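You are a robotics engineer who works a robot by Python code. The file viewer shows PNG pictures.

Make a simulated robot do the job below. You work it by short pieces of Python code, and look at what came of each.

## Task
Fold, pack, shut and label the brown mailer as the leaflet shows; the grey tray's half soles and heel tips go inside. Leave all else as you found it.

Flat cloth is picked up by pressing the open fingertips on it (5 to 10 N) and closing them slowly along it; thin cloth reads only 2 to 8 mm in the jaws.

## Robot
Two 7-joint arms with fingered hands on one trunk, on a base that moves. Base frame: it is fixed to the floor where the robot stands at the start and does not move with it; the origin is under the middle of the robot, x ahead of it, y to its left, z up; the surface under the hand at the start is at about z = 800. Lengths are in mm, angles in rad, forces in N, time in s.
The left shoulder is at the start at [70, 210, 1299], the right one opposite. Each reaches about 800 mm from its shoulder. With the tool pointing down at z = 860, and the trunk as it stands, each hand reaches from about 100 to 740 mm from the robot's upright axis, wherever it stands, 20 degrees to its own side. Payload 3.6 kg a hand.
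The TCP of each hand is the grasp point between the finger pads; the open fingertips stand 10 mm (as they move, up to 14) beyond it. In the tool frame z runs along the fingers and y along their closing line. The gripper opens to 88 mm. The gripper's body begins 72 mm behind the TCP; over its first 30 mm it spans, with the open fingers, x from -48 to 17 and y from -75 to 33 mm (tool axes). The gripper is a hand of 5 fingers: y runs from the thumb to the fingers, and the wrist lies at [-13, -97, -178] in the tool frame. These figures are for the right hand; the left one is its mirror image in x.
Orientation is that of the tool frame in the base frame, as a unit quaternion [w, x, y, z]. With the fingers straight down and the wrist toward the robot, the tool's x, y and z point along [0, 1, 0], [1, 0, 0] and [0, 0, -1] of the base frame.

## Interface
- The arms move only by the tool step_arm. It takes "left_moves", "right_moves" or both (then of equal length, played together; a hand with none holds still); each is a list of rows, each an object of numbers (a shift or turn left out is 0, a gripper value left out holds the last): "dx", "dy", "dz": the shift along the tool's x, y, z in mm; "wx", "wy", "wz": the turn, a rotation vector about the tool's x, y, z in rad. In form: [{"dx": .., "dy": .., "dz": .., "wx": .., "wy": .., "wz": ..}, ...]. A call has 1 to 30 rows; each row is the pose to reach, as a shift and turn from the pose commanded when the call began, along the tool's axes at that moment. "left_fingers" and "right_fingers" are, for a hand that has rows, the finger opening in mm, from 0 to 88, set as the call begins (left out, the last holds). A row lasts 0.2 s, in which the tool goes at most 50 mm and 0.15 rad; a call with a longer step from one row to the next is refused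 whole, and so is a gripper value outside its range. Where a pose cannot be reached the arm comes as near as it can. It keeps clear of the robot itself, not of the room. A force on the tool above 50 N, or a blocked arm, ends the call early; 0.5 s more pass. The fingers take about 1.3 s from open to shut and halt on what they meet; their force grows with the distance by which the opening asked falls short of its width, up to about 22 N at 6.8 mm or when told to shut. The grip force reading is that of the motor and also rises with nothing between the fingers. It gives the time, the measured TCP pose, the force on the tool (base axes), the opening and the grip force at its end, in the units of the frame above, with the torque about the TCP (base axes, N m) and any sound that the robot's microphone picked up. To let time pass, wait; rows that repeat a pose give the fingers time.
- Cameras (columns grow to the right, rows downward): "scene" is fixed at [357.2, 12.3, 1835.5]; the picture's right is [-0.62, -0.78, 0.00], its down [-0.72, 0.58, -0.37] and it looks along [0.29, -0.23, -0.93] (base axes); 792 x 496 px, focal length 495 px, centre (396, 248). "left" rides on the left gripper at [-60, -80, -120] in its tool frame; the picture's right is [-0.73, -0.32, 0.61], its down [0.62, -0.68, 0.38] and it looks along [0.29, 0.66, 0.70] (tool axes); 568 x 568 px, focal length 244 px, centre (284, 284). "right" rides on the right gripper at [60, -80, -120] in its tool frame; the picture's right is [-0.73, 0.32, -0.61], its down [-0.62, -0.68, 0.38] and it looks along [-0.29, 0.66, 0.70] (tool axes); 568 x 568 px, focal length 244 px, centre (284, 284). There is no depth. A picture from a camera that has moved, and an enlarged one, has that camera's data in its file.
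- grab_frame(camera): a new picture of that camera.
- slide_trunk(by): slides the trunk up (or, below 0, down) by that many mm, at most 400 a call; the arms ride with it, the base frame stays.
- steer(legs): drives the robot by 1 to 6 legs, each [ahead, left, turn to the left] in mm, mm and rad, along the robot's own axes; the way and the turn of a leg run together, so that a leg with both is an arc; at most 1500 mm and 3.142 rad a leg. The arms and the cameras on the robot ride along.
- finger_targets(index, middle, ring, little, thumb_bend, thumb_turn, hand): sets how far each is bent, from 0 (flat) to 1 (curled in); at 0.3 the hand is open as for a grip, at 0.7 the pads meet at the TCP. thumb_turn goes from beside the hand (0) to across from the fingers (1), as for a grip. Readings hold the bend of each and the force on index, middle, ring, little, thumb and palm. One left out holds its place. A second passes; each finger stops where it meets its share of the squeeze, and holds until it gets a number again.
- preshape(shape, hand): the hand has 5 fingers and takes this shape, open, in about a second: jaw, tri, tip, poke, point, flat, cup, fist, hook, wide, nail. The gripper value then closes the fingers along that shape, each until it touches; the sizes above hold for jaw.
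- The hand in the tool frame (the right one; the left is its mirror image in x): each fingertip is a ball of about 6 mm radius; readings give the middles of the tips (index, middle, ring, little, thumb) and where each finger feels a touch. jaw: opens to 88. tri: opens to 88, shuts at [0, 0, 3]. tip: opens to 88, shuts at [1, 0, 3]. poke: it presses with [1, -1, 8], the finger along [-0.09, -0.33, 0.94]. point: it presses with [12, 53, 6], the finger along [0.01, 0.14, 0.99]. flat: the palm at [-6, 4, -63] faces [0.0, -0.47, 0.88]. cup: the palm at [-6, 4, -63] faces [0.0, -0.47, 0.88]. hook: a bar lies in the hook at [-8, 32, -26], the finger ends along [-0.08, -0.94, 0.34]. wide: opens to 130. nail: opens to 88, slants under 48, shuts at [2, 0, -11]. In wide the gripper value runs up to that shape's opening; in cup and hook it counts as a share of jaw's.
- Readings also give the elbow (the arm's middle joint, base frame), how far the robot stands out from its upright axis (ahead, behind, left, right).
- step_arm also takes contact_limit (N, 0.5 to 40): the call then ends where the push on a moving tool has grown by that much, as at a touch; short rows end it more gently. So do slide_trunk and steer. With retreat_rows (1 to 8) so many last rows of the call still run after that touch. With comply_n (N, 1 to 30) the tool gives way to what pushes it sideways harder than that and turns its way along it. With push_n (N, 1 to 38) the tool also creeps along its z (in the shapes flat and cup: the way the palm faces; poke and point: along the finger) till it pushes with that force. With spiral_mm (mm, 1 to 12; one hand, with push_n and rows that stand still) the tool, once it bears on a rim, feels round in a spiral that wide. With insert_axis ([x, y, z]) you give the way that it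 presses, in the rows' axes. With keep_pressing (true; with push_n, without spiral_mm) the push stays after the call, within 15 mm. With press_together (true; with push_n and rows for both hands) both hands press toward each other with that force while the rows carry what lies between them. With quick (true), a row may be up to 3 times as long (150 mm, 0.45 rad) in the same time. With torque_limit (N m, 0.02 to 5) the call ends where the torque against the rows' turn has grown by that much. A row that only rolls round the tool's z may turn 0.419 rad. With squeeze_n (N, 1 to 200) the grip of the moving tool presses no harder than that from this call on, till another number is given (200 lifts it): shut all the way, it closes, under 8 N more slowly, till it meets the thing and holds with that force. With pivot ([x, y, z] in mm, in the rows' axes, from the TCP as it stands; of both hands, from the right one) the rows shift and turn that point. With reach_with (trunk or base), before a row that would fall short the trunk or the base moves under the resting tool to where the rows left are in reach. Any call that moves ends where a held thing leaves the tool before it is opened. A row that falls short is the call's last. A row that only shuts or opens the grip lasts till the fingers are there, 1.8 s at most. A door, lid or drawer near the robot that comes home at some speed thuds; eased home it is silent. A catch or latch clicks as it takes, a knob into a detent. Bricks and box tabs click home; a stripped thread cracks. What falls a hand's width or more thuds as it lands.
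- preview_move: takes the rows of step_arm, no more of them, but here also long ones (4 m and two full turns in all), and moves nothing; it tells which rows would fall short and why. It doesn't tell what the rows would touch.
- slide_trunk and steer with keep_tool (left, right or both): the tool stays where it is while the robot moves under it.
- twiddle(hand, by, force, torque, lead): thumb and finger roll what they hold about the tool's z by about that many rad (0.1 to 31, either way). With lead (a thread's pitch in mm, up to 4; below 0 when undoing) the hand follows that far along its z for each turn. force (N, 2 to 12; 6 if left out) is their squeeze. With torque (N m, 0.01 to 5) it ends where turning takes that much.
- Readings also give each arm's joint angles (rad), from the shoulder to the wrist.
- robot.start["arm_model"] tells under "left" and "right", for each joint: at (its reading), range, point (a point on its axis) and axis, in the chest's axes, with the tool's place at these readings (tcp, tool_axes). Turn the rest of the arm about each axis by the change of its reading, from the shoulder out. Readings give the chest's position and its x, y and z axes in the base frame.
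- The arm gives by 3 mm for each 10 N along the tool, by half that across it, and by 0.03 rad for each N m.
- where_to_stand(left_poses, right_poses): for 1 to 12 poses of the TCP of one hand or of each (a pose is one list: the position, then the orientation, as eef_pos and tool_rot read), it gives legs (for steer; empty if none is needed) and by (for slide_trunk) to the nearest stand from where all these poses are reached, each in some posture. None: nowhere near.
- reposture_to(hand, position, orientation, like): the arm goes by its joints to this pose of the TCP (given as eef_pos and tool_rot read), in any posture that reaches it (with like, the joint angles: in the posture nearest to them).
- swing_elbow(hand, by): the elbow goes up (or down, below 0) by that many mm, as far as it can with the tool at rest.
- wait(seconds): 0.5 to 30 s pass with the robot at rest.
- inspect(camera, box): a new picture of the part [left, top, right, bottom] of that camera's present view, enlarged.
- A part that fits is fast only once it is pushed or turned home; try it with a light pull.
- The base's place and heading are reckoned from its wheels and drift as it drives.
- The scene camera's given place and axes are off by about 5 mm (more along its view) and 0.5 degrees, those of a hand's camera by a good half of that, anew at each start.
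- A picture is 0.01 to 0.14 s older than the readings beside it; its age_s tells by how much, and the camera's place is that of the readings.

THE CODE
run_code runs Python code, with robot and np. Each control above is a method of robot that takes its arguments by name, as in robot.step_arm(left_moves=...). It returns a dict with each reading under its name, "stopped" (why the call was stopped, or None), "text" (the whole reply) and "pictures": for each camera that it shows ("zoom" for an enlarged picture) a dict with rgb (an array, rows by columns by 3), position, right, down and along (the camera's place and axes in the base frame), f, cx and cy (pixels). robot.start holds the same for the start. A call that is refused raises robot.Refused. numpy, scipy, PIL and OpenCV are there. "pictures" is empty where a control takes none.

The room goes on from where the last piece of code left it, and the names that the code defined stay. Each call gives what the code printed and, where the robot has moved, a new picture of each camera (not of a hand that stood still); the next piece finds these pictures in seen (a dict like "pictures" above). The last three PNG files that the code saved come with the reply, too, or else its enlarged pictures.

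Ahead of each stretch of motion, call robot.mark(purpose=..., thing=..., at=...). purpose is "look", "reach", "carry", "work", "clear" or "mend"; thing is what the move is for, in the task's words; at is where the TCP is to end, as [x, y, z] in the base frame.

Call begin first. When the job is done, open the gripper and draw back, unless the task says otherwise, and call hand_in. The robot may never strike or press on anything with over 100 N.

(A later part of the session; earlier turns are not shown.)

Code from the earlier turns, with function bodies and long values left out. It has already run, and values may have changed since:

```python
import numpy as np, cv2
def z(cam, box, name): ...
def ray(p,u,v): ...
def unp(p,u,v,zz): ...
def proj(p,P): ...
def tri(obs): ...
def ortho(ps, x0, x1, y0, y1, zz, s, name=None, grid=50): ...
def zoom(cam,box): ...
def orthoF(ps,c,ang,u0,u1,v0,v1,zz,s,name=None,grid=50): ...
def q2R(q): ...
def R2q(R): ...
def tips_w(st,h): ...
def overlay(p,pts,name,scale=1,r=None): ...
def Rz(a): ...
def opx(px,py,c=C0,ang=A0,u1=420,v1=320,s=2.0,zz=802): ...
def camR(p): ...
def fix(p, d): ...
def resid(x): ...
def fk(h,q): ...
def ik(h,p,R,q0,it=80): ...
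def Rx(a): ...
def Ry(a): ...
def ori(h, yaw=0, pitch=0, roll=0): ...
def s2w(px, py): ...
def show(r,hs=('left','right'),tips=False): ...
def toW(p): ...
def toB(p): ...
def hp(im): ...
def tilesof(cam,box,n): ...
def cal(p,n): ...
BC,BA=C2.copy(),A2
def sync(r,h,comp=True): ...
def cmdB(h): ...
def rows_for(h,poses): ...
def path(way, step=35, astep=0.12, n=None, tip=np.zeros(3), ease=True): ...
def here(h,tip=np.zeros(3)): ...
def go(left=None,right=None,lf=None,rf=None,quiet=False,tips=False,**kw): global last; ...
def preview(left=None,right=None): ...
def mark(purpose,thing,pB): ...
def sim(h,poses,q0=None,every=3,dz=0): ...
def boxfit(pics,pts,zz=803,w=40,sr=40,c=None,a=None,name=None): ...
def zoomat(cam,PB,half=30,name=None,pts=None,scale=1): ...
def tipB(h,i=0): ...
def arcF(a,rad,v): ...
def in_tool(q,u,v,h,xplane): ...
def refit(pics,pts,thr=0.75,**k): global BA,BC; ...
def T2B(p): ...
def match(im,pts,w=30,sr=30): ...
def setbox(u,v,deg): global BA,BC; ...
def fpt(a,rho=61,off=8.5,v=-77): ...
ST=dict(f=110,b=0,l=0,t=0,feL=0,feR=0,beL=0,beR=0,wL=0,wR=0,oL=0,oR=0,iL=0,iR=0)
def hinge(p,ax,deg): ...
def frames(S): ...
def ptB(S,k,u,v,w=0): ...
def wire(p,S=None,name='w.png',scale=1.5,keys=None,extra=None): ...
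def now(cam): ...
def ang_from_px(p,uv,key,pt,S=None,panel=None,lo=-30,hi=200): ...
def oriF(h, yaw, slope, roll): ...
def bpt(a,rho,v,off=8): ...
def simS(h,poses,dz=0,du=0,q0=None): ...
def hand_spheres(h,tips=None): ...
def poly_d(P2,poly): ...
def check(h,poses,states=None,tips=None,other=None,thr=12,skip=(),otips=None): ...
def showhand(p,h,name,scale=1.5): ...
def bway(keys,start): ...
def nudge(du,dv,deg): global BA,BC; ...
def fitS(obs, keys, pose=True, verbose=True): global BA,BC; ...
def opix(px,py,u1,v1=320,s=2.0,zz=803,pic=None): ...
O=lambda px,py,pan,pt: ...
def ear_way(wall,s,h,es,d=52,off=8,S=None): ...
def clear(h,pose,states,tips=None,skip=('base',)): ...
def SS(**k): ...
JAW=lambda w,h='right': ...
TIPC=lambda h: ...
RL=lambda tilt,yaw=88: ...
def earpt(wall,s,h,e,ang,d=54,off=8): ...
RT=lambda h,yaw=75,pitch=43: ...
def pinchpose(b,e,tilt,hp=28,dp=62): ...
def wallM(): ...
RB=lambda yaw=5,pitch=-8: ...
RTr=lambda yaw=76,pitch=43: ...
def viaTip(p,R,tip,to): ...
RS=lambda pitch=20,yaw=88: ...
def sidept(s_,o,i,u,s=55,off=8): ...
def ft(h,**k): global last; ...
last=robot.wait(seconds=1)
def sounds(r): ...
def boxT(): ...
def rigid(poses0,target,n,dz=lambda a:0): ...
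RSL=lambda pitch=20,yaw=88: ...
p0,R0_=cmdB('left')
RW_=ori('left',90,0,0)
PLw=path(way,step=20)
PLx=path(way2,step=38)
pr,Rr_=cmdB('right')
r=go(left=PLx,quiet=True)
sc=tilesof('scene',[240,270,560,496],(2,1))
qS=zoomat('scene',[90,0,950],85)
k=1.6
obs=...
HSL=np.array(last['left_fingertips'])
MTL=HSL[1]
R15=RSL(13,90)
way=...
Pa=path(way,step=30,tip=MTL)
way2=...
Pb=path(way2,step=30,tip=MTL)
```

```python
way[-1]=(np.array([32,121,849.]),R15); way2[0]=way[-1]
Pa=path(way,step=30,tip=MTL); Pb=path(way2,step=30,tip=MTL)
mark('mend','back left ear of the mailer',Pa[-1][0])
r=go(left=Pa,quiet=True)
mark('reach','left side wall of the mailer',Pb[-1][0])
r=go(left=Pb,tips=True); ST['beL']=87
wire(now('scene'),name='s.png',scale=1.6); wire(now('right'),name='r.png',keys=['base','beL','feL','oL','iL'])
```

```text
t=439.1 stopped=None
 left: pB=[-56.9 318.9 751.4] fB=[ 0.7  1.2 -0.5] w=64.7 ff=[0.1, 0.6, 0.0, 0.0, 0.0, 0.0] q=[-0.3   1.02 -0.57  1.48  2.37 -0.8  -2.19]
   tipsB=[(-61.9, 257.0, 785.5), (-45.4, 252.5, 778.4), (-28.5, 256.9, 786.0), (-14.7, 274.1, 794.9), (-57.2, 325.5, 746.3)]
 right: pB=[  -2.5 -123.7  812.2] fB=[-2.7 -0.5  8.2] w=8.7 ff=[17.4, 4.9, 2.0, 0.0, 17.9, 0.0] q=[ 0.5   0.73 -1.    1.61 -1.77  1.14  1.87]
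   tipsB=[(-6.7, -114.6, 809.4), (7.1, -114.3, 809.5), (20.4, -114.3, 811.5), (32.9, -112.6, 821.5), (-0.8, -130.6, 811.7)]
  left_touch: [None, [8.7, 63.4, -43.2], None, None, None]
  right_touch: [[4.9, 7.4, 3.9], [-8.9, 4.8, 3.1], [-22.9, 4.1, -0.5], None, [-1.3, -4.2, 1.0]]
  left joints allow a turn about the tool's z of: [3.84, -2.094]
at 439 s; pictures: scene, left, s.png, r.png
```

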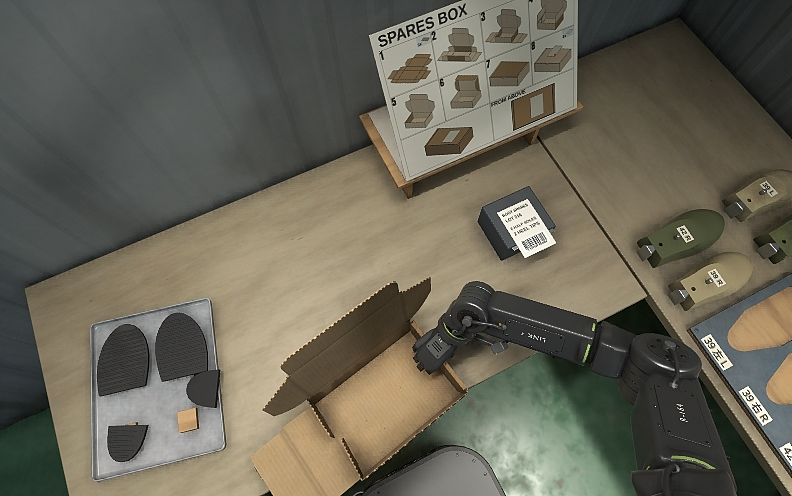

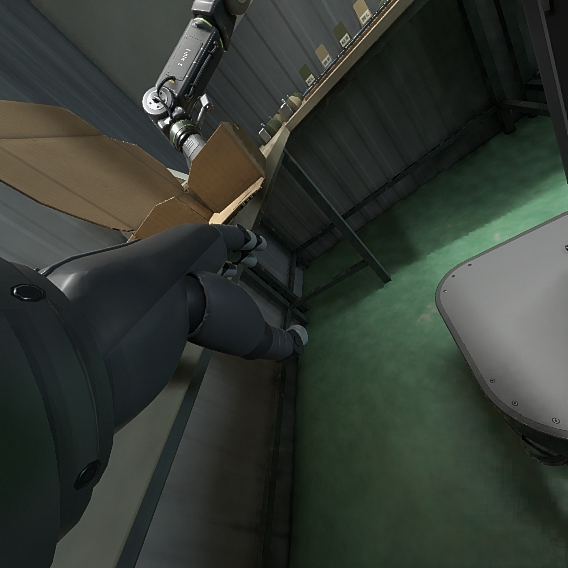

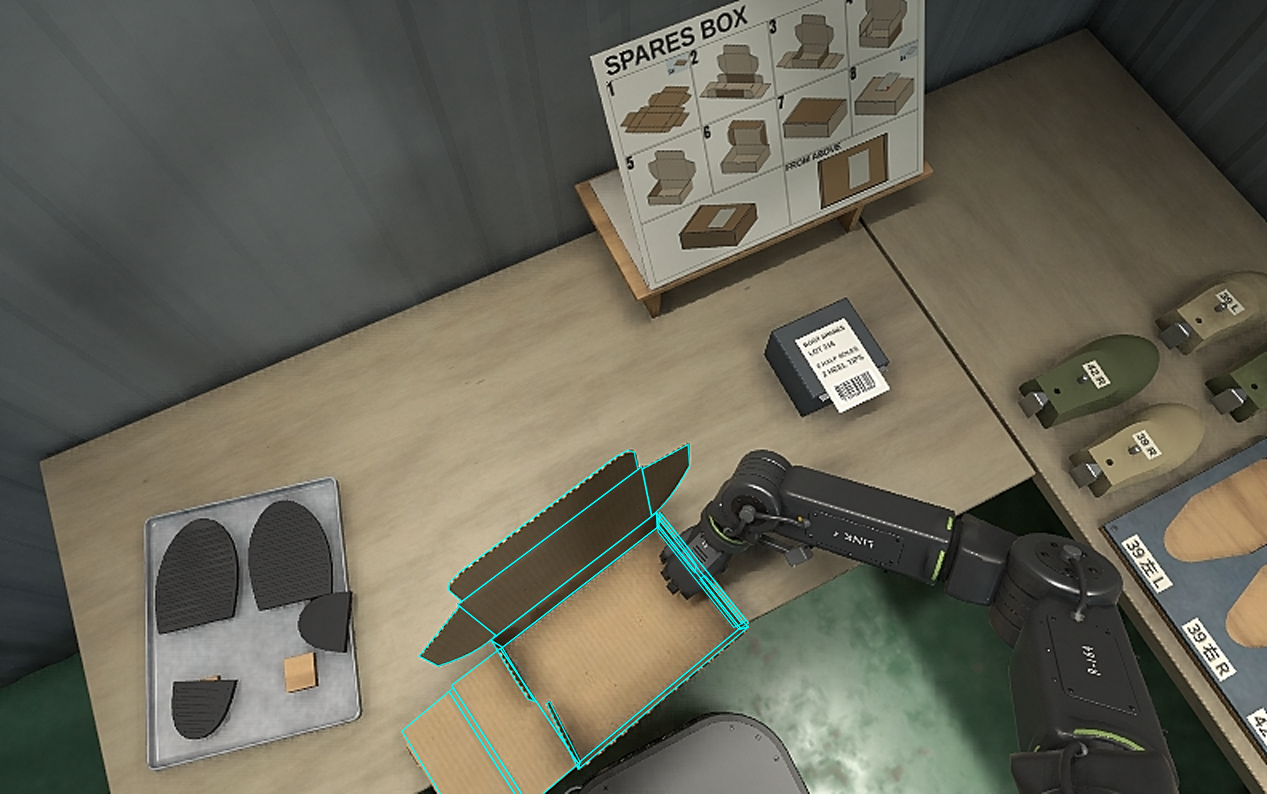

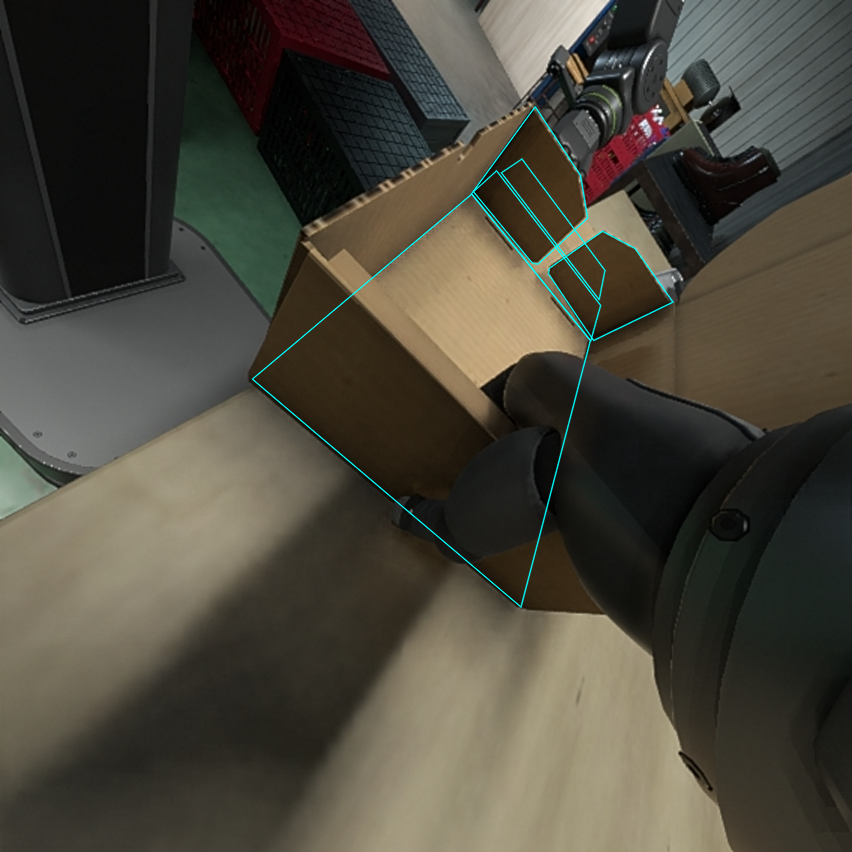

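```python
HSL=np.array(last['left_fingertips']); MTL=HSL[1].copy(); MTL[0]=9.5; print(HSL)
wayS2=[here('left',MTL)]+[(sidept(1,o,i,u,s=53),RSL()) for o,i,u in [(3,1,-45),(20,8,-42),(40,20,-36),(60,35,-28)]]
P2=path(wayS2,step=18,tip=MTL)
mark('work','left side wall of the mailer',P2[-1][0])
r=go(left=P2,tips=True)
S_=SS(oL=60,iL=35,beL=90)
wire(now('scene'),S_,name='s.png',scale=1.6); wire(now('right'),S_,name='r.png',keys=['base','beL','feL','oL','iL','wL']); wire(now('left'),S_,name='l.png',keys=['oL','iL','wL'])
```

```text
[[ -7.6  69.6 -10.8]
 [  8.7  72.   -2.3]
 [ 25.7  71.2 -10.7]
 [ 40.3  58.7 -24.8]
 [  0.   -8.    2.5]]
t=443.2 stopped=None
 left: pB=[-39.3 233.8 896.8] fB=[ 0.3  0.8 -0.4] w=65.3 ff=[0.1, 1.1, 0.1, 0.1, 0.0, 0.1] q=[-0.21  1.33 -0.62  2.11  2.18 -0.46 -1.61]
   tipsB=[(-44.6, 171.4, 929.4), (-27.9, 164.6, 927.4), (-11.8, 171.1, 930.4), (2.9, 189.0, 940.3), (-39.8, 241.5, 891.5)]
 right: pB=[  -2.5 -123.8  812.4] fB=[-1.9 -0.8  9. ] w=8.7 ff=[18.3, 5.6, 2.2, 0.1, 18.4, 0.1] q=[ 0.51  0.73 -1.    1.61 -1.77  1.14  1.87]
   tipsB=[(-8.3, -116.4, 810.6), (7.1, -114.4, 809.7), (21.2, -115.1, 811.2), (32.9, -112.8, 821.8), (-2.6, -131.5, 812.0)]
  left_touch: [None, [4.9, 81.1, -2.3], None, None, None]
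  right_touch: [[5.4, 6.2, 4.8], [-7.8, 4.5, 4.3], [-23.3, 4.5, 1.0], None, [-1.1, -4.8, 0.8]]
  left joints allow a turn about the tool's z of: [3.665, -1.571]
at 443 s; pictures: scene, left, s.png, r.png, l.png
```

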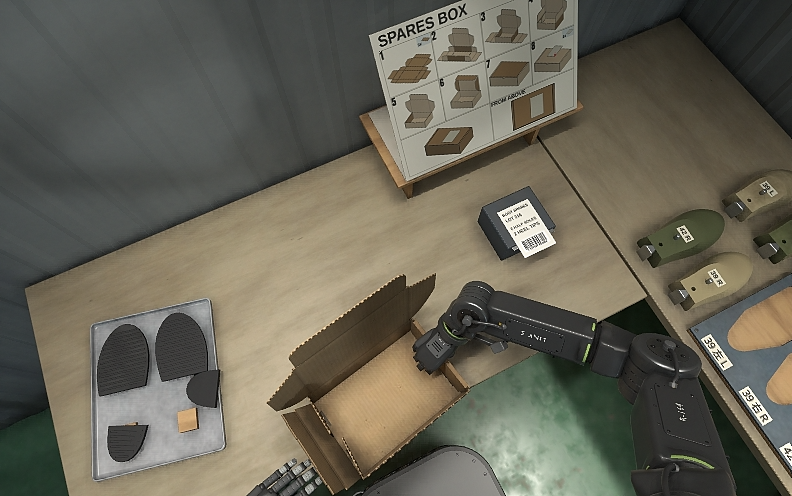

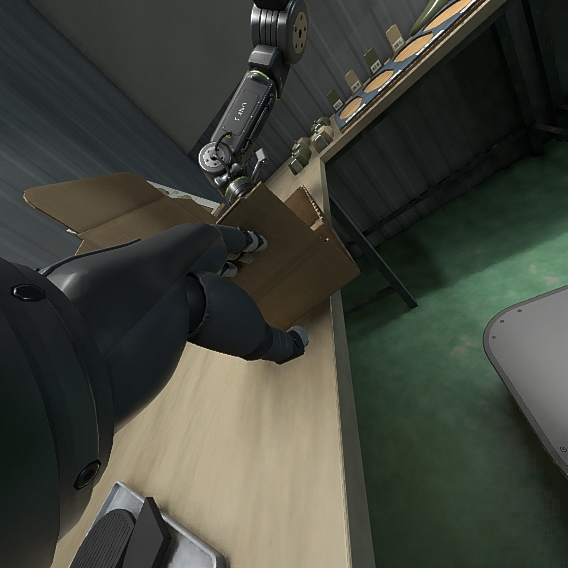

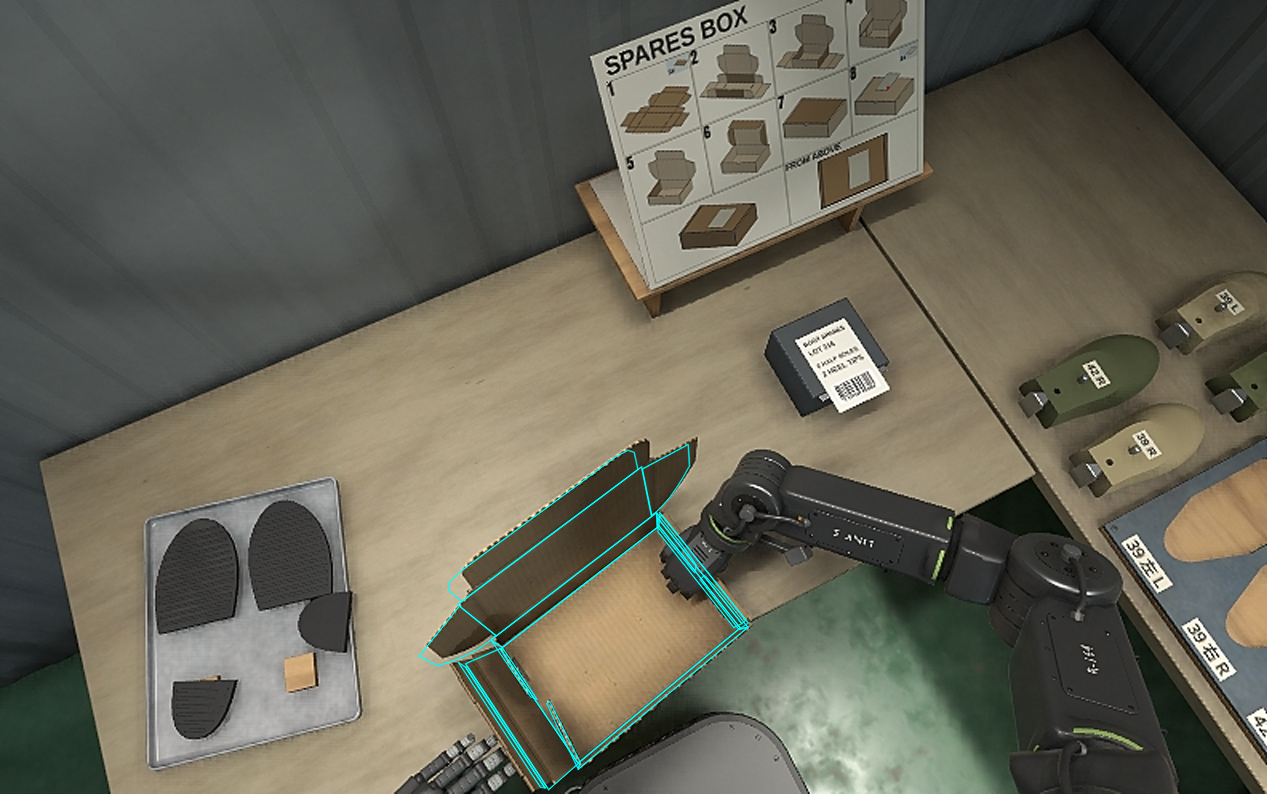

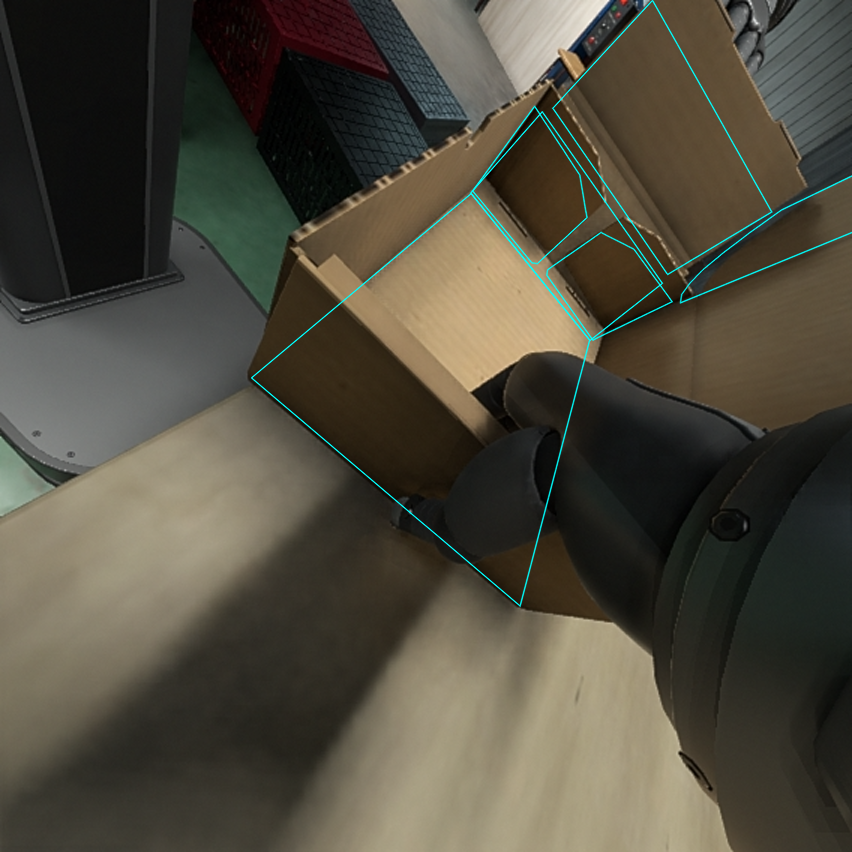

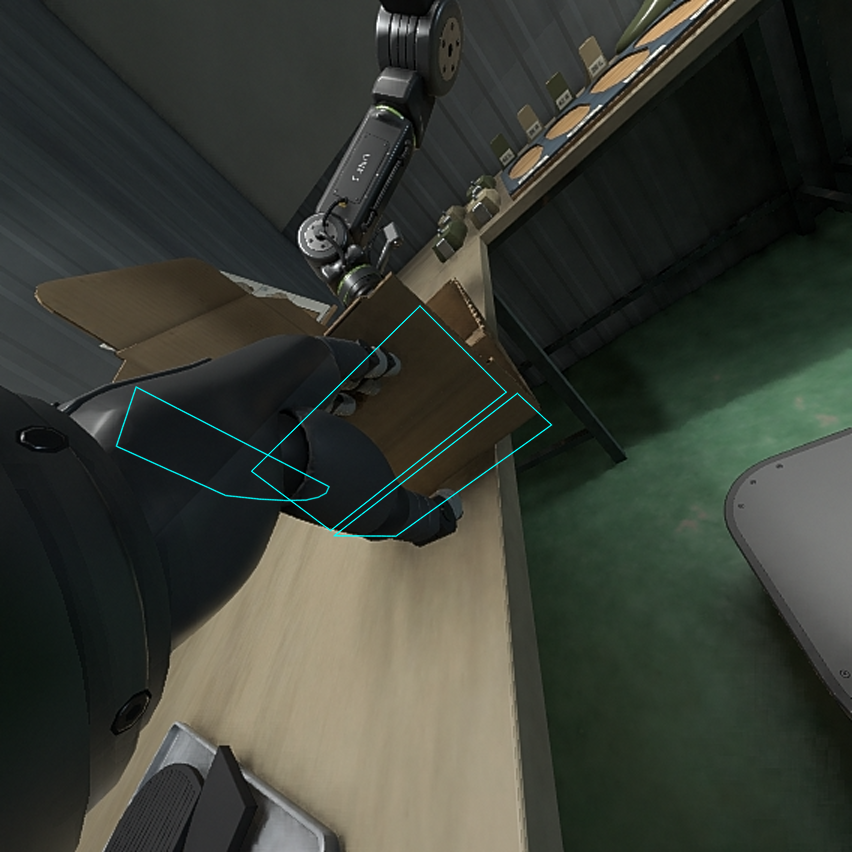

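```python
TCL=np.array([0,-8.2,2.6])
pfin=np.array([-16,134.5,846.])
wayS3=[here('left',MTL)]+[(sidept(1,o,i,u,s=51),RSL()) for o,i,u in [(75,50,-20),(85,68,-12),(89,86,-7)]]+[viaTip(pfin,RSL(),TCL,MTL)]
P3=path(wayS3,step=13,tip=MTL)
check('left',P3,skip=('iL','sL','oL'),thr=25); preview(left=P3)
mark('work','left side wall of the mailer (roll the inner wall over)',P3[-1][0])
r=go(left=P3,tips=True)
S_=SS(oL=90,iL=92,beL=90)
wire(now('scene'),S_,name='s.png',scale=1.6); wire(now('right'),S_,name='r.png',keys=['base','beL','feL','oL','iL','wL']); wire(now('left'),S_,name='l.png',keys=['oL','iL','wL'])
```

```text
left 12 rows: {'feL': (13.5, 11, 'thumb tip'), 'beL': (16.3, 11, 'thumb tip')}
every row is in reach
left fingertips at the last pose, as now bent (base frame): [[424.0, 48.0, 884.0], [441.0, 41.0, 882.0], [457.0, 48.0, 885.0], [472.0, 65.0, 894.0], [429.0, 118.0, 846.0]]
t=446.2 stopped=None
 left: pB=[-15.6 127.3 852. ] fB=[-1.1  0.5  1.6] w=66.6 ff=[0.1, 0.9, 0.8, 0.0, 0.1, 0.0] q=[ 0.17  0.96 -0.94  1.96  1.59 -0.48 -1.09]
   tipsB=[(-20.6, 63.9, 887.0), (-6.2, 58.1, 886.3), (13.5, 65.3, 886.1), (26.7, 82.8, 895.8), (-16.2, 134.9, 846.7)]
 right: pB=[  -2.1 -123.6  812.3] fB=[-0.1  0.4  7.9] w=8.7 ff=[16.4, 4.3, 3.0, 0.0, 16.7, 0.1] q=[ 0.51  0.73 -1.    1.61 -1.77  1.14  1.88]
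   tipsB=[(-8.8, -114.4, 809.4), (4.7, -114.4, 809.7), (21.8, -114.3, 811.8), (33.3, -112.6, 821.7), (-2.2, -131.3, 812.0)]
  left_touch: [None, [5.6, 76.7, -4.4], [25.3, 70.4, -4.5], None, None]
  right_touch: [[6.2, 7.2, 4.2], [-8.2, 4.7, 3.3], [-23.2, 4.1, 1.6], None, [-0.8, -3.8, 1.0]]
  left joints allow a turn about the tool's z of: [4.189, -0.175]
at 446 s; pictures: scene, left, s.png, r.png, l.png
```

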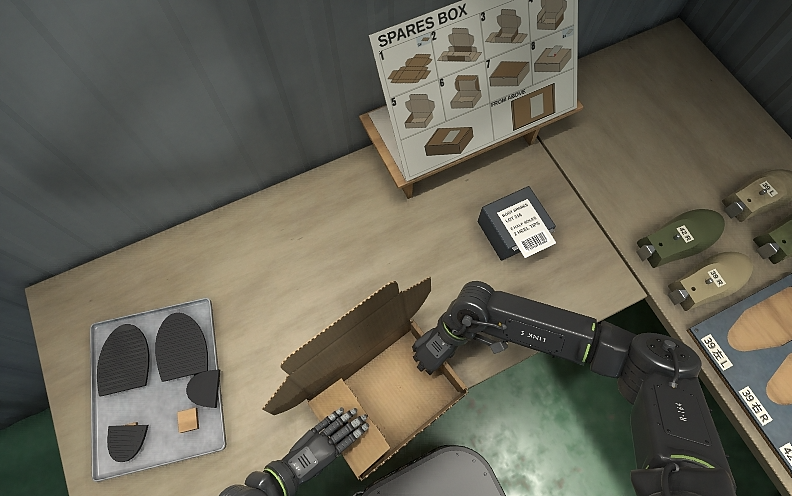

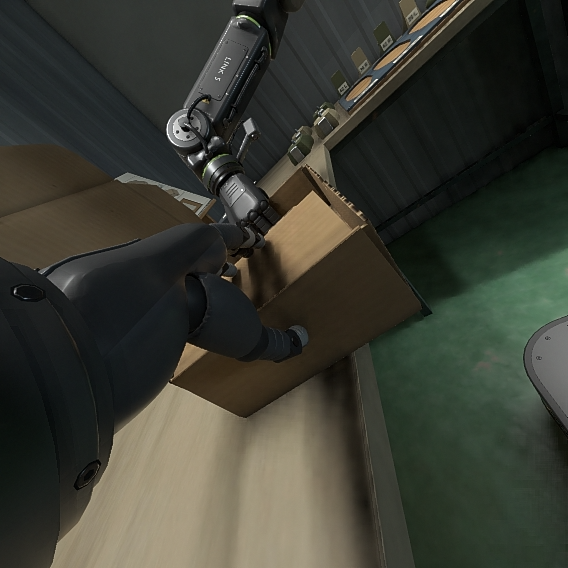

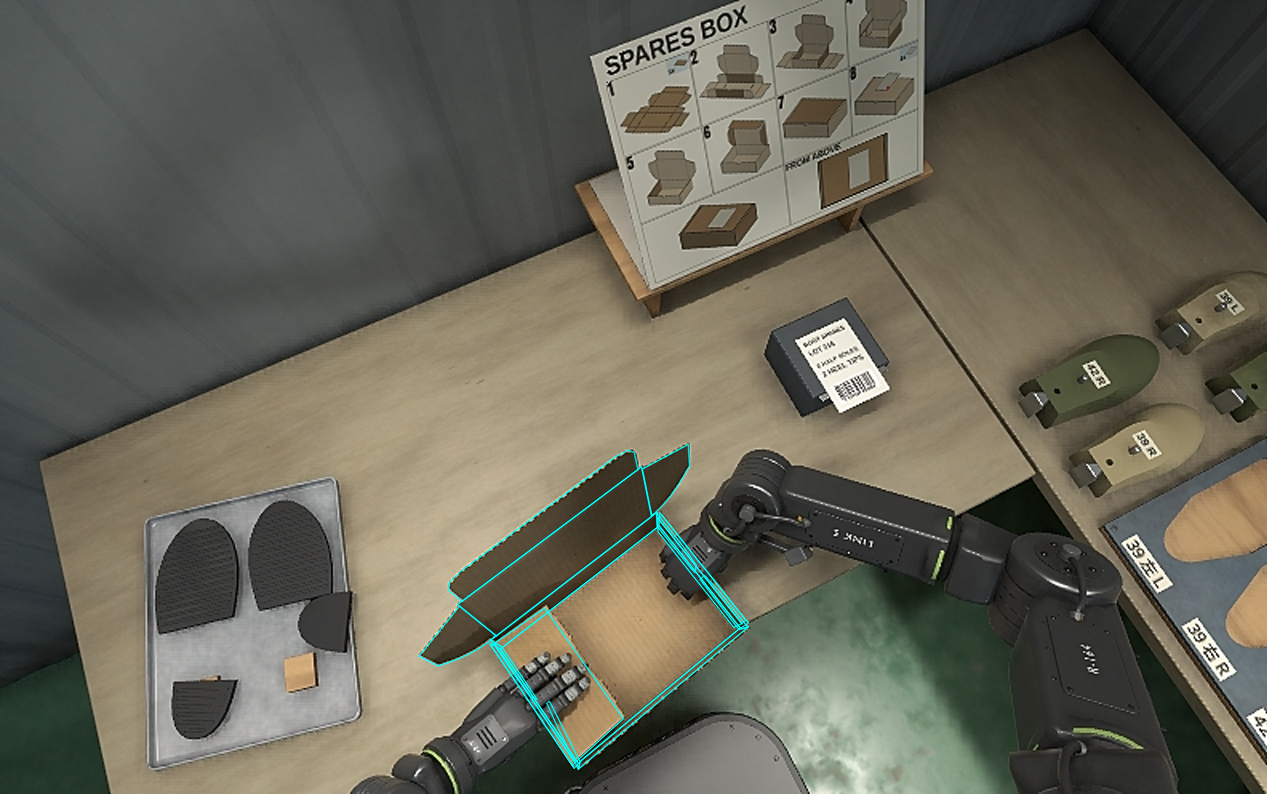

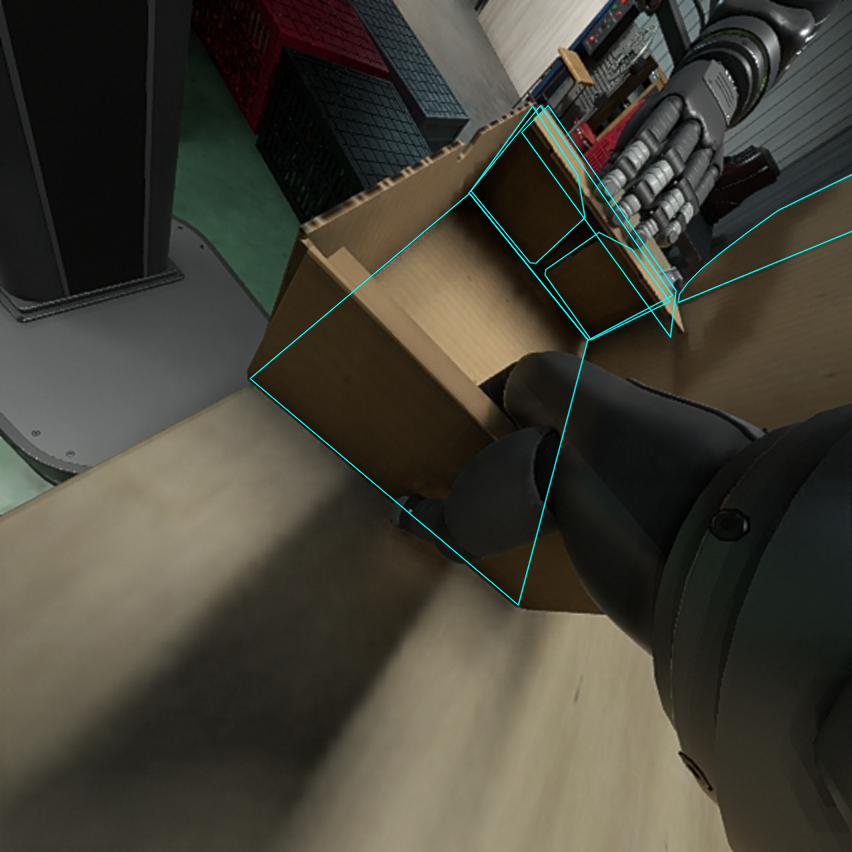

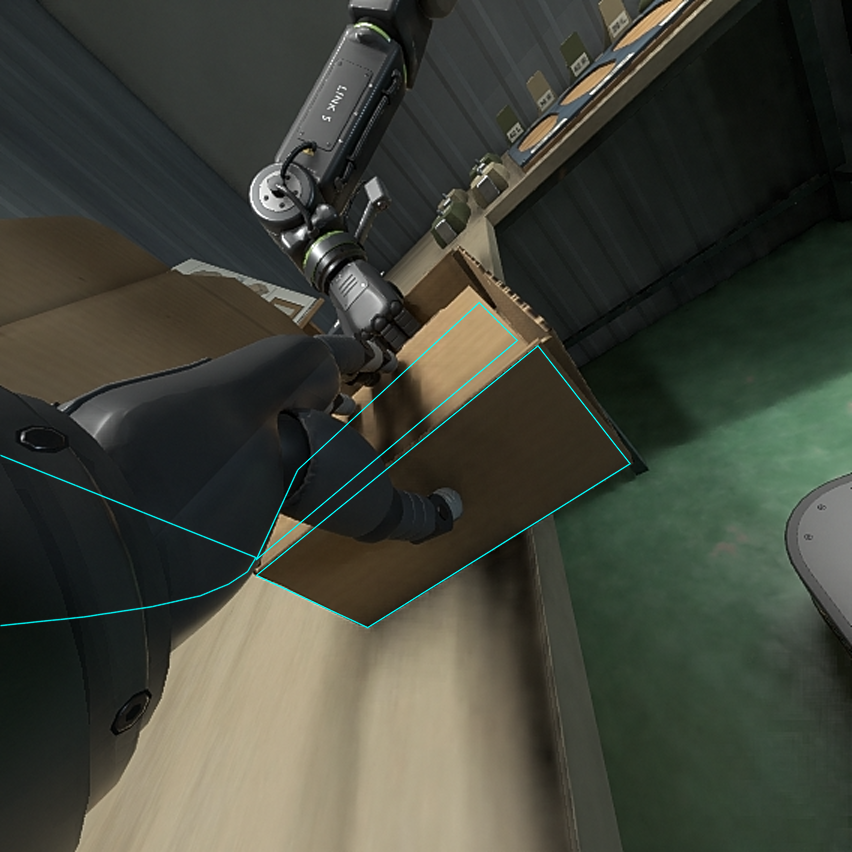

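```python
mark('work','left inner wall of the mailer (roll in, lock the tabs)',[-12,118,817])
ft('left',index=0.42,middle=0.42,ring=0.42,little=0.3); show(last,hs=('left',),tips=True)
p0,R0_=here('left',TCL)
P4=path([(p0,R0_),(p0+[1,-0.5,-6],RSL(3))],n=4,tip=TCL)
r=go(left=P4,quiet=True); print(r['stopped'])
if r['stopped']: sync(last,'right')
show(last,tips=True)
q=zoomat('right',[0,110,830],75); wire(q,SS(oL=90,iL=140),name='r.png',keys=['oL','iL','base'])
```

```text
t=447.6 stopped=None
 left: pB=[-14.9 124.8 853.1] fB=[ 0.6 -3.3  4.3] w=54.4 ff=[3.5, 0.1, 2.0, 0.1, 0.1, 0.0] q=[ 0.17  0.96 -0.94  1.96  1.59 -0.48 -1.08]
   tipsB=[(-18.4, 73.8, 873.8), (-3.3, 65.9, 874.8), (10.8, 74.8, 873.1), (23.2, 87.1, 884.7), (-10.5, 137.0, 845.2)]
  left_mean force: [-0.11, -1.13, 3.2]
  left_touch: [[-5.5, 52.2, 3.6], None, [24.7, 52.9, 2.5], None, None]
  right_mean force: [0.72, 0.91, 7.83]
  right_touch: [[6.7, 7.2, 4.0], [-8.0, 6.1, 3.5], [-23.3, 3.8, 0.6], None, [-0.7, -4.3, 1.6]]
None
t=449.3 stopped=None
 left: pB=[-13.5 125.6 843.9] fB=[-0.8 -2.8  2.1] w=45.6 ff=[2.5, 0.0, 0.4, 0.0, 0.0, 0.0] q=[ 0.28  0.87 -1.    2.03  1.01 -0.77 -0.5 ]
   tipsB=[(-17.4, 78.9, 843.6), (-2.0, 62.9, 847.1), (10.8, 80.2, 844.8), (24.6, 80.2, 862.6), (-10.1, 139.5, 840.4)]
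 right: pB=[  -2.1 -123.7  812.3] fB=[0.8 0.9 7.4] w=8.8 ff=[17.2, 4.5, 3.5, 0.1, 16.6, 0.1] q=[ 0.51  0.73 -1.    1.61 -1.77  1.14  1.88]
   tipsB=[(-8.8, -114.5, 809.5), (4.7, -114.5, 809.7), (20.8, -114.9, 811.3), (33.4, -112.7, 821.7), (-1.2, -130.1, 811.6)]
  left_touch: [[-6.3, 41.9, 5.9], None, [23.0, 42.3, 4.9], None, None]
  right_touch: [[6.8, 7.2, 4.0], [-8.2, 5.6, 4.1], [-22.4, 4.3, 1.7], None, [0.4, -3.9, 1.4]]
  left joints allow a turn about the tool's z of: [4.014, -1.92]
at 450 s; pictures: scene, left, r.png
```

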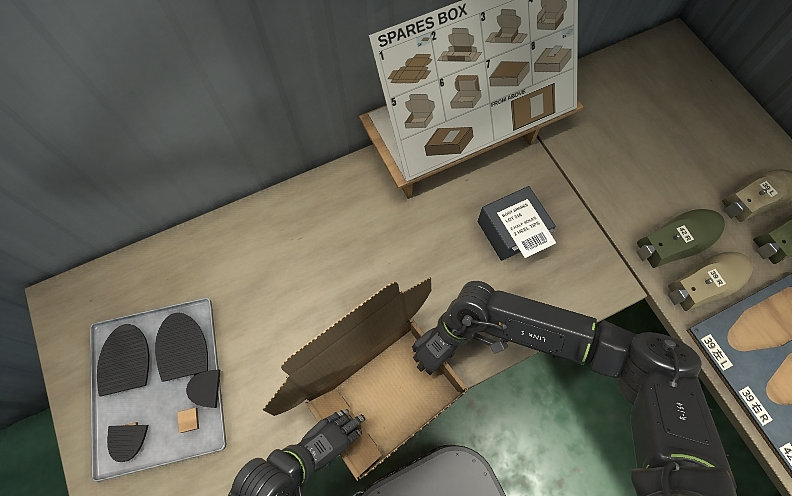

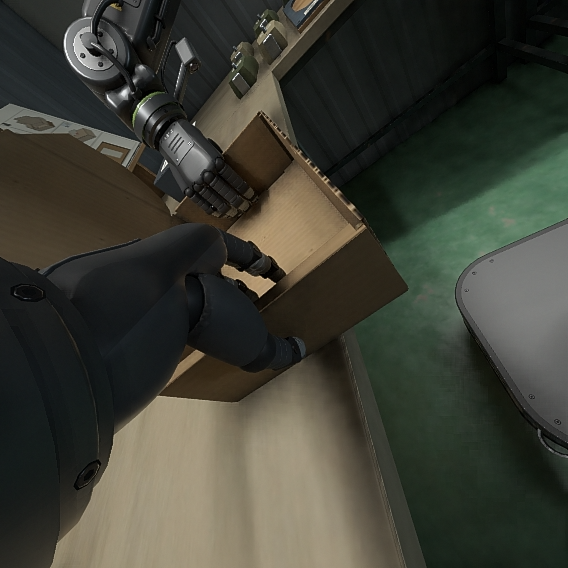

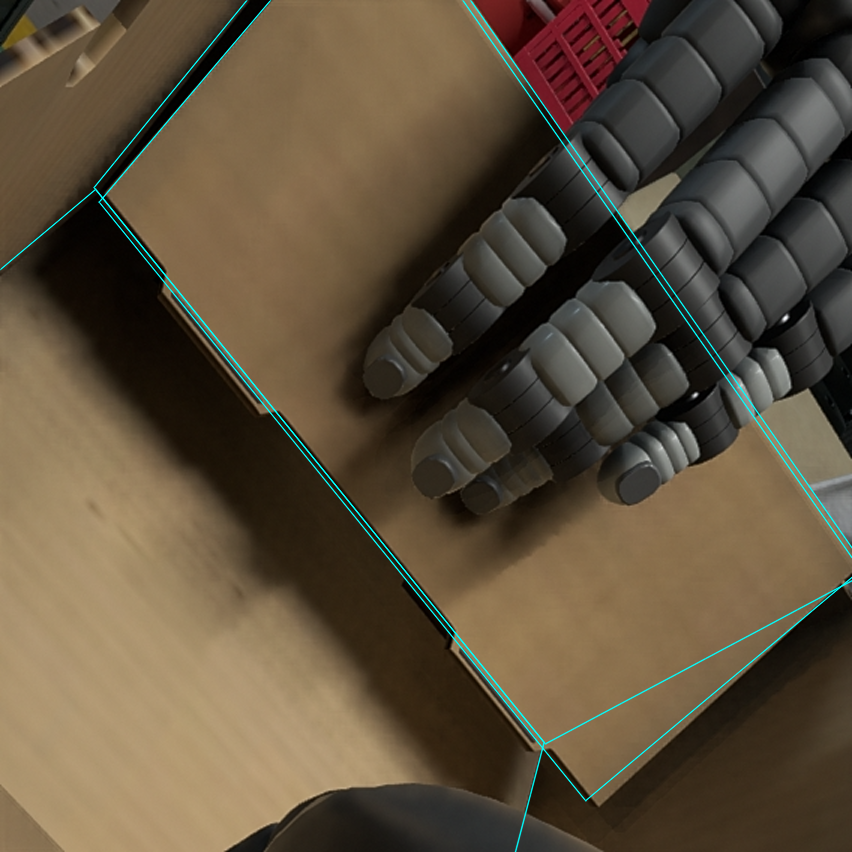

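```python
p1,R1=cmdB('left')
RKL=lambda pt: ori('left',90,pt,0)
P7=[(p1+[0,-1.5,-0.5],R1),(p1+[0,-3,-1],R1),(p1+[0,-4,-2],R1)]+path([(p1+[0,-4,-2],R1),(np.array([-11,117.5,817.5]),RKL(-7))],n=6)
r=go(left=P7,lf=21,squeeze_n=200,tips=True); print(sounds(r))
if r['stopped']: sync(last,'right')
q0=zoomat('right',[0,110,830],75)
```

```text
t=452.5 stopped=None
 left: pB=[-11.1 120.3 819. ] fB=[-1.2  4.9  3.7] w=46.3 ff=[2.7, 0.1, 0.0, 0.0, 7.1, 0.1] q=[ 0.35  0.75 -1.06  1.95  0.87 -0.98 -0.42]
   tipsB=[(-16.1, 84.7, 810.9), (-1.5, 81.9, 811.5), (11.7, 79.1, 813.9), (23.9, 81.8, 825.6), (-12.0, 131.8, 820.4)]
 right: pB=[  -2.  -123.7  812.2] fB=[ 1.  -0.9  7.9] w=8.8 ff=[16.5, 4.0, 3.8, 0.0, 17.3, 0.1] q=[ 0.51  0.73 -1.    1.61 -1.77  1.14  1.88]
   tipsB=[(-8.7, -114.5, 809.4), (4.8, -114.5, 809.6), (20.9, -114.9, 811.3), (33.4, -112.6, 821.6), (-2.0, -132.0, 811.3)]
  left_touch: [[-5.0, 32.9, 2.9], None, None, None, [-0.9, -8.0, 0.4]]
  right_touch: [[7.6, 6.8, 3.2], [-8.3, 4.7, 3.4], [-22.9, 4.0, 0.1], None, [-0.2, -4.0, 1.1]]
  left joints allow a turn about the tool's z of: [3.491, -1.92]
[]
at 453 s; pictures: scene, left, 574_zoom.png
```

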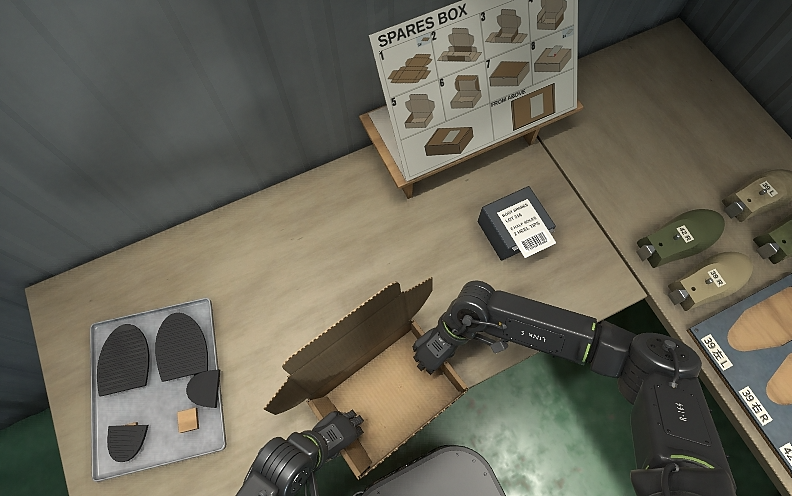

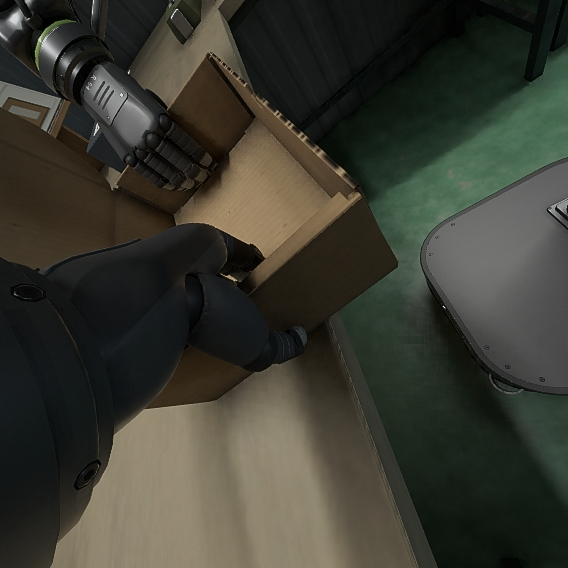

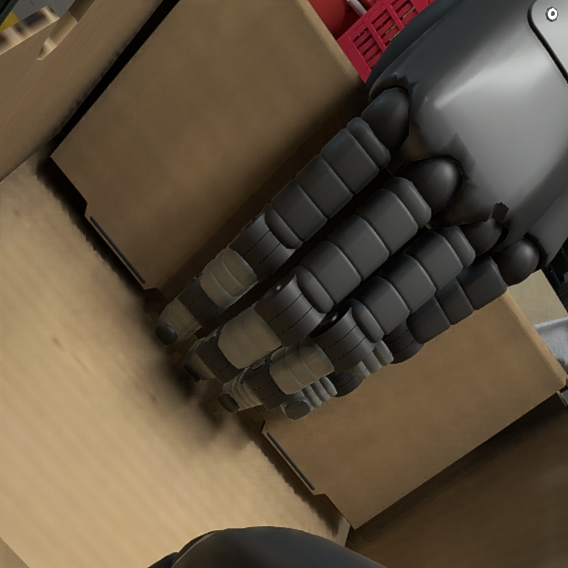

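```python
p1,R1=cmdB('left')
r=go(left=[(p1+[0,1.5,2.5],RKL(-5))]*2,lf=0,quiet=True)
r=go(left=[cmdB('left')],lf=0,tips=True); print(sounds(r))
if r['stopped']: sync(last,'right')
q0=zoomat('right',[0,110,830],75)
```

```text
t=454.7 stopped=None
 left: pB=[-10.3 122.5 819.5] fB=[-0.2 10.3  1.1] w=30.9 ff=[5.4, 0.7, 0.1, 0.1, 16.5, 0.0] q=[ 0.34  0.77 -1.05  1.96  0.89 -0.93 -0.44]
   tipsB=[(-15.2, 93.5, 812.9), (-0.6, 93.0, 814.3), (12.6, 93.3, 816.6), (25.4, 88.6, 826.6), (-9.8, 128.2, 819.1)]
 right: pB=[  -2.3 -124.9  813. ] fB=[-0.3 -6.9  8. ] w=8.6 ff=[13.9, 3.3, 2.1, 0.0, 19.2, 0.1] q=[ 0.51  0.73 -1.    1.61 -1.77  1.14  1.88]
   tipsB=[(-9.4, -117.2, 810.7), (5.9, -116.0, 810.5), (22.3, -117.1, 813.0), (33.2, -113.9, 822.2), (-1.2, -133.3, 812.1)]
  left_mean force: [0.25, 9.47, 0.83]
  left_touch: [[-4.7, 26.1, 5.3], [8.6, 26.4, 4.7], None, None, [-0.5, -1.4, 0.1]]
  right_mean force: [0.05, -6.83, 8.11]
  right_touch: [[6.2, 5.7, 3.5], [-7.9, 5.4, 4.2], [-23.4, 3.5, 0.0], None, [-0.1, -4.2, 0.8]]
  left joints allow a turn about the tool's z of: [3.665, -1.92]
[]
at 455 s; pictures: scene, left, 579_zoom.png
```

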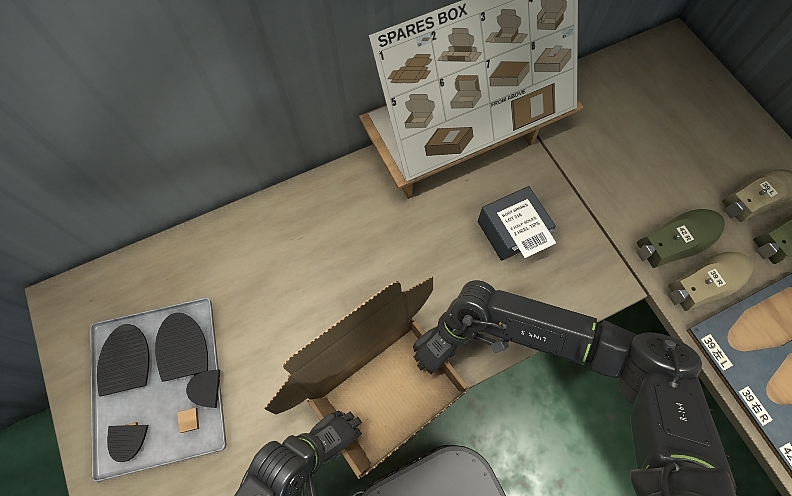

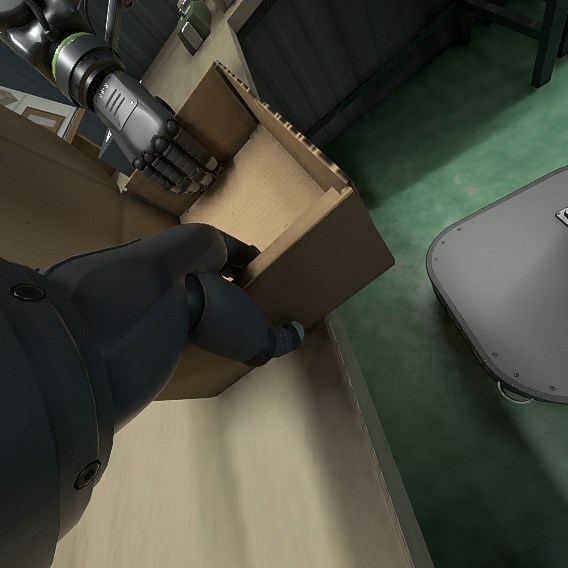

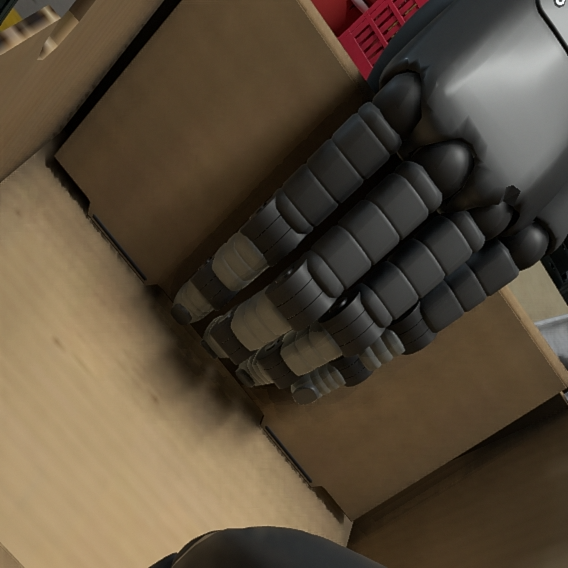

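```python
p1,R1=cmdB('left')
P8=path([(p1,R1),(np.array([-11,128.,820.5]),RKL(-3))],n=5,ease=False); P8+=[P8[-1]]*5
r=go(left=P8,tips=True); print(sounds(r))
if r['stopped']: sync(last,'right')
q0=zoomat('right',[0,110,830],75)
```

```text
t=457.2 stopped=None
 left: pB=[-11.1 131.  818.3] fB=[-0.4  8.1  0.5] w=14.2 ff=[6.0, 1.5, 2.1, 0.1, 18.2, 0.0] q=[ 0.32  0.81 -1.04  1.96  0.95 -0.87 -0.49]
   tipsB=[(-16.0, 111.1, 814.3), (-1.9, 110.5, 815.3), (12.5, 110.5, 816.9), (25.7, 108.0, 827.1), (-10.3, 127.6, 818.3)]
 right: pB=[  -2.3 -124.9  813. ] fB=[-0.3 -6.3  8.5] w=8.6 ff=[13.9, 3.3, 2.0, 0.0, 19.1, 0.0] q=[ 0.51  0.73 -1.    1.61 -1.77  1.14  1.88]
   tipsB=[(-9.4, -117.2, 810.7), (5.9, -116.0, 810.6), (20.1, -116.9, 812.5), (33.2, -113.9, 822.2), (-1.2, -133.3, 812.0)]
  left_mean force: [-0.29, 7.92, -0.05]
  left_touch: [[-5.0, 16.4, 3.3], [9.2, 17.4, 1.7], [23.1, 17.2, 0.1], None, [-1.4, 6.9, -0.2]]
  right_mean force: [-0.32, -6.49, 7.96]
  right_touch: [[6.9, 5.9, 3.9], [-8.2, 4.5, 3.9], [-22.6, 3.3, 0.6], None, [-0.4, -4.7, 1.1]]
  left joints allow a turn about the tool's z of: [3.665, -1.92]
[]
at 457 s; pictures: scene, left, 583_zoom.png
```

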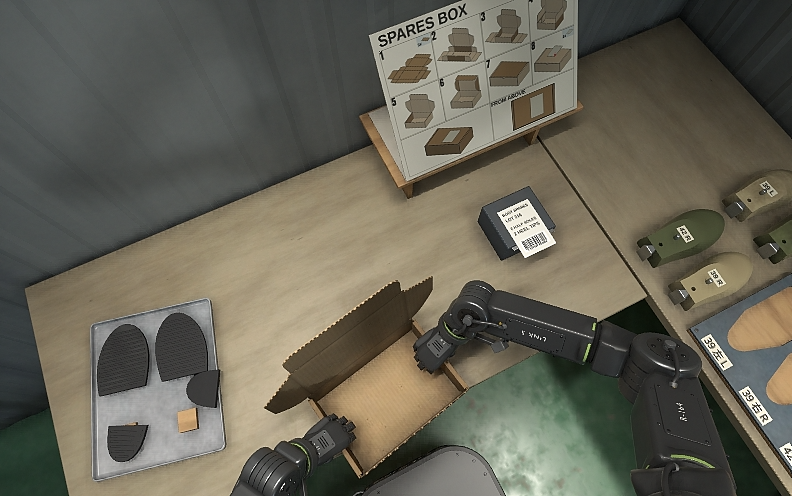

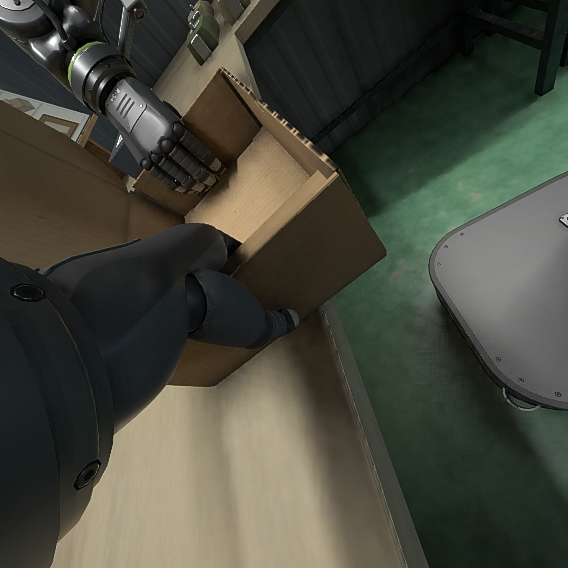

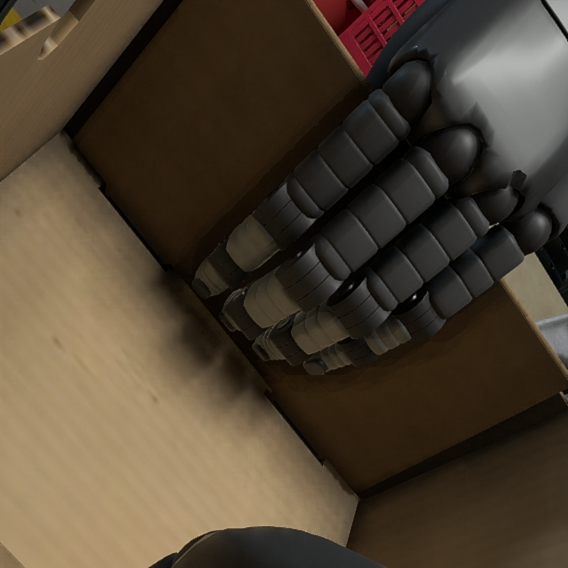

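```python
p1,R1=cmdB('left')
P10=path([(p1,R1),(np.array([-11,128.,817.]),RKL(4)),(np.array([-11,128.,807.]),RKL(4))],step=3,astep=0.07,ease=False); P10+=[P10[-1]]*2
mark('work','left inner wall of the mailer (press its top down)',P10[-1][0])
r=go(left=P10,lf=0,squeeze_n=8,tips=True); print(sounds(r))
if r['stopped']: sync(last,'right')
q0=zoomat('right',[0,110,830],75)
```

```text
t=459.2 stopped=None
 left: pB=[ -9.9 127.8 812.2] fB=[-0.5  2.9 18.4] w=14.1 ff=[0.4, 0.0, 0.0, 11.4, 10.3, 1.2] q=[ 0.29  0.84 -1.04  1.91  1.08 -0.71 -0.65]
   tipsB=[(-15.2, 108.6, 810.9), (-0.7, 103.7, 811.0), (13.1, 106.8, 813.6), (25.7, 102.9, 824.6), (-9.8, 127.5, 809.9)]
 right: pB=[  -2.4 -125.1  813. ] fB=[ 1.8 -4.3  8.4] w=9.0 ff=[15.8, 2.1, 2.4, 0.0, 18.6, 0.1] q=[ 0.51  0.73 -1.    1.61 -1.77  1.14  1.87]
   tipsB=[(-9.5, -117.4, 810.7), (5.1, -116.0, 810.4), (20.3, -116.3, 812.1), (33.1, -114.2, 822.4), (-2.0, -133.5, 812.7)]
  left_mean force: [-0.5, 2.81, 18.58]
  left_touch: [[-4.8, 14.6, 2.8], None, None, [40.1, 15.9, -59.2], [0.0, 4.5, 1.9]]
  right_mean force: [1.52, -4.52, 7.73]
  right_touch: [[7.4, 5.6, 4.3], [-7.9, 4.3, 1.5], [-23.1, 3.1, 0.3], None, [-0.3, -5.4, 0.7]]
  left joints allow a turn about the tool's z of: [3.84, -1.92]
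  heard: click, click
['heard: click, click']
at 459 s; pictures: scene, left, 587_zoom.png
```

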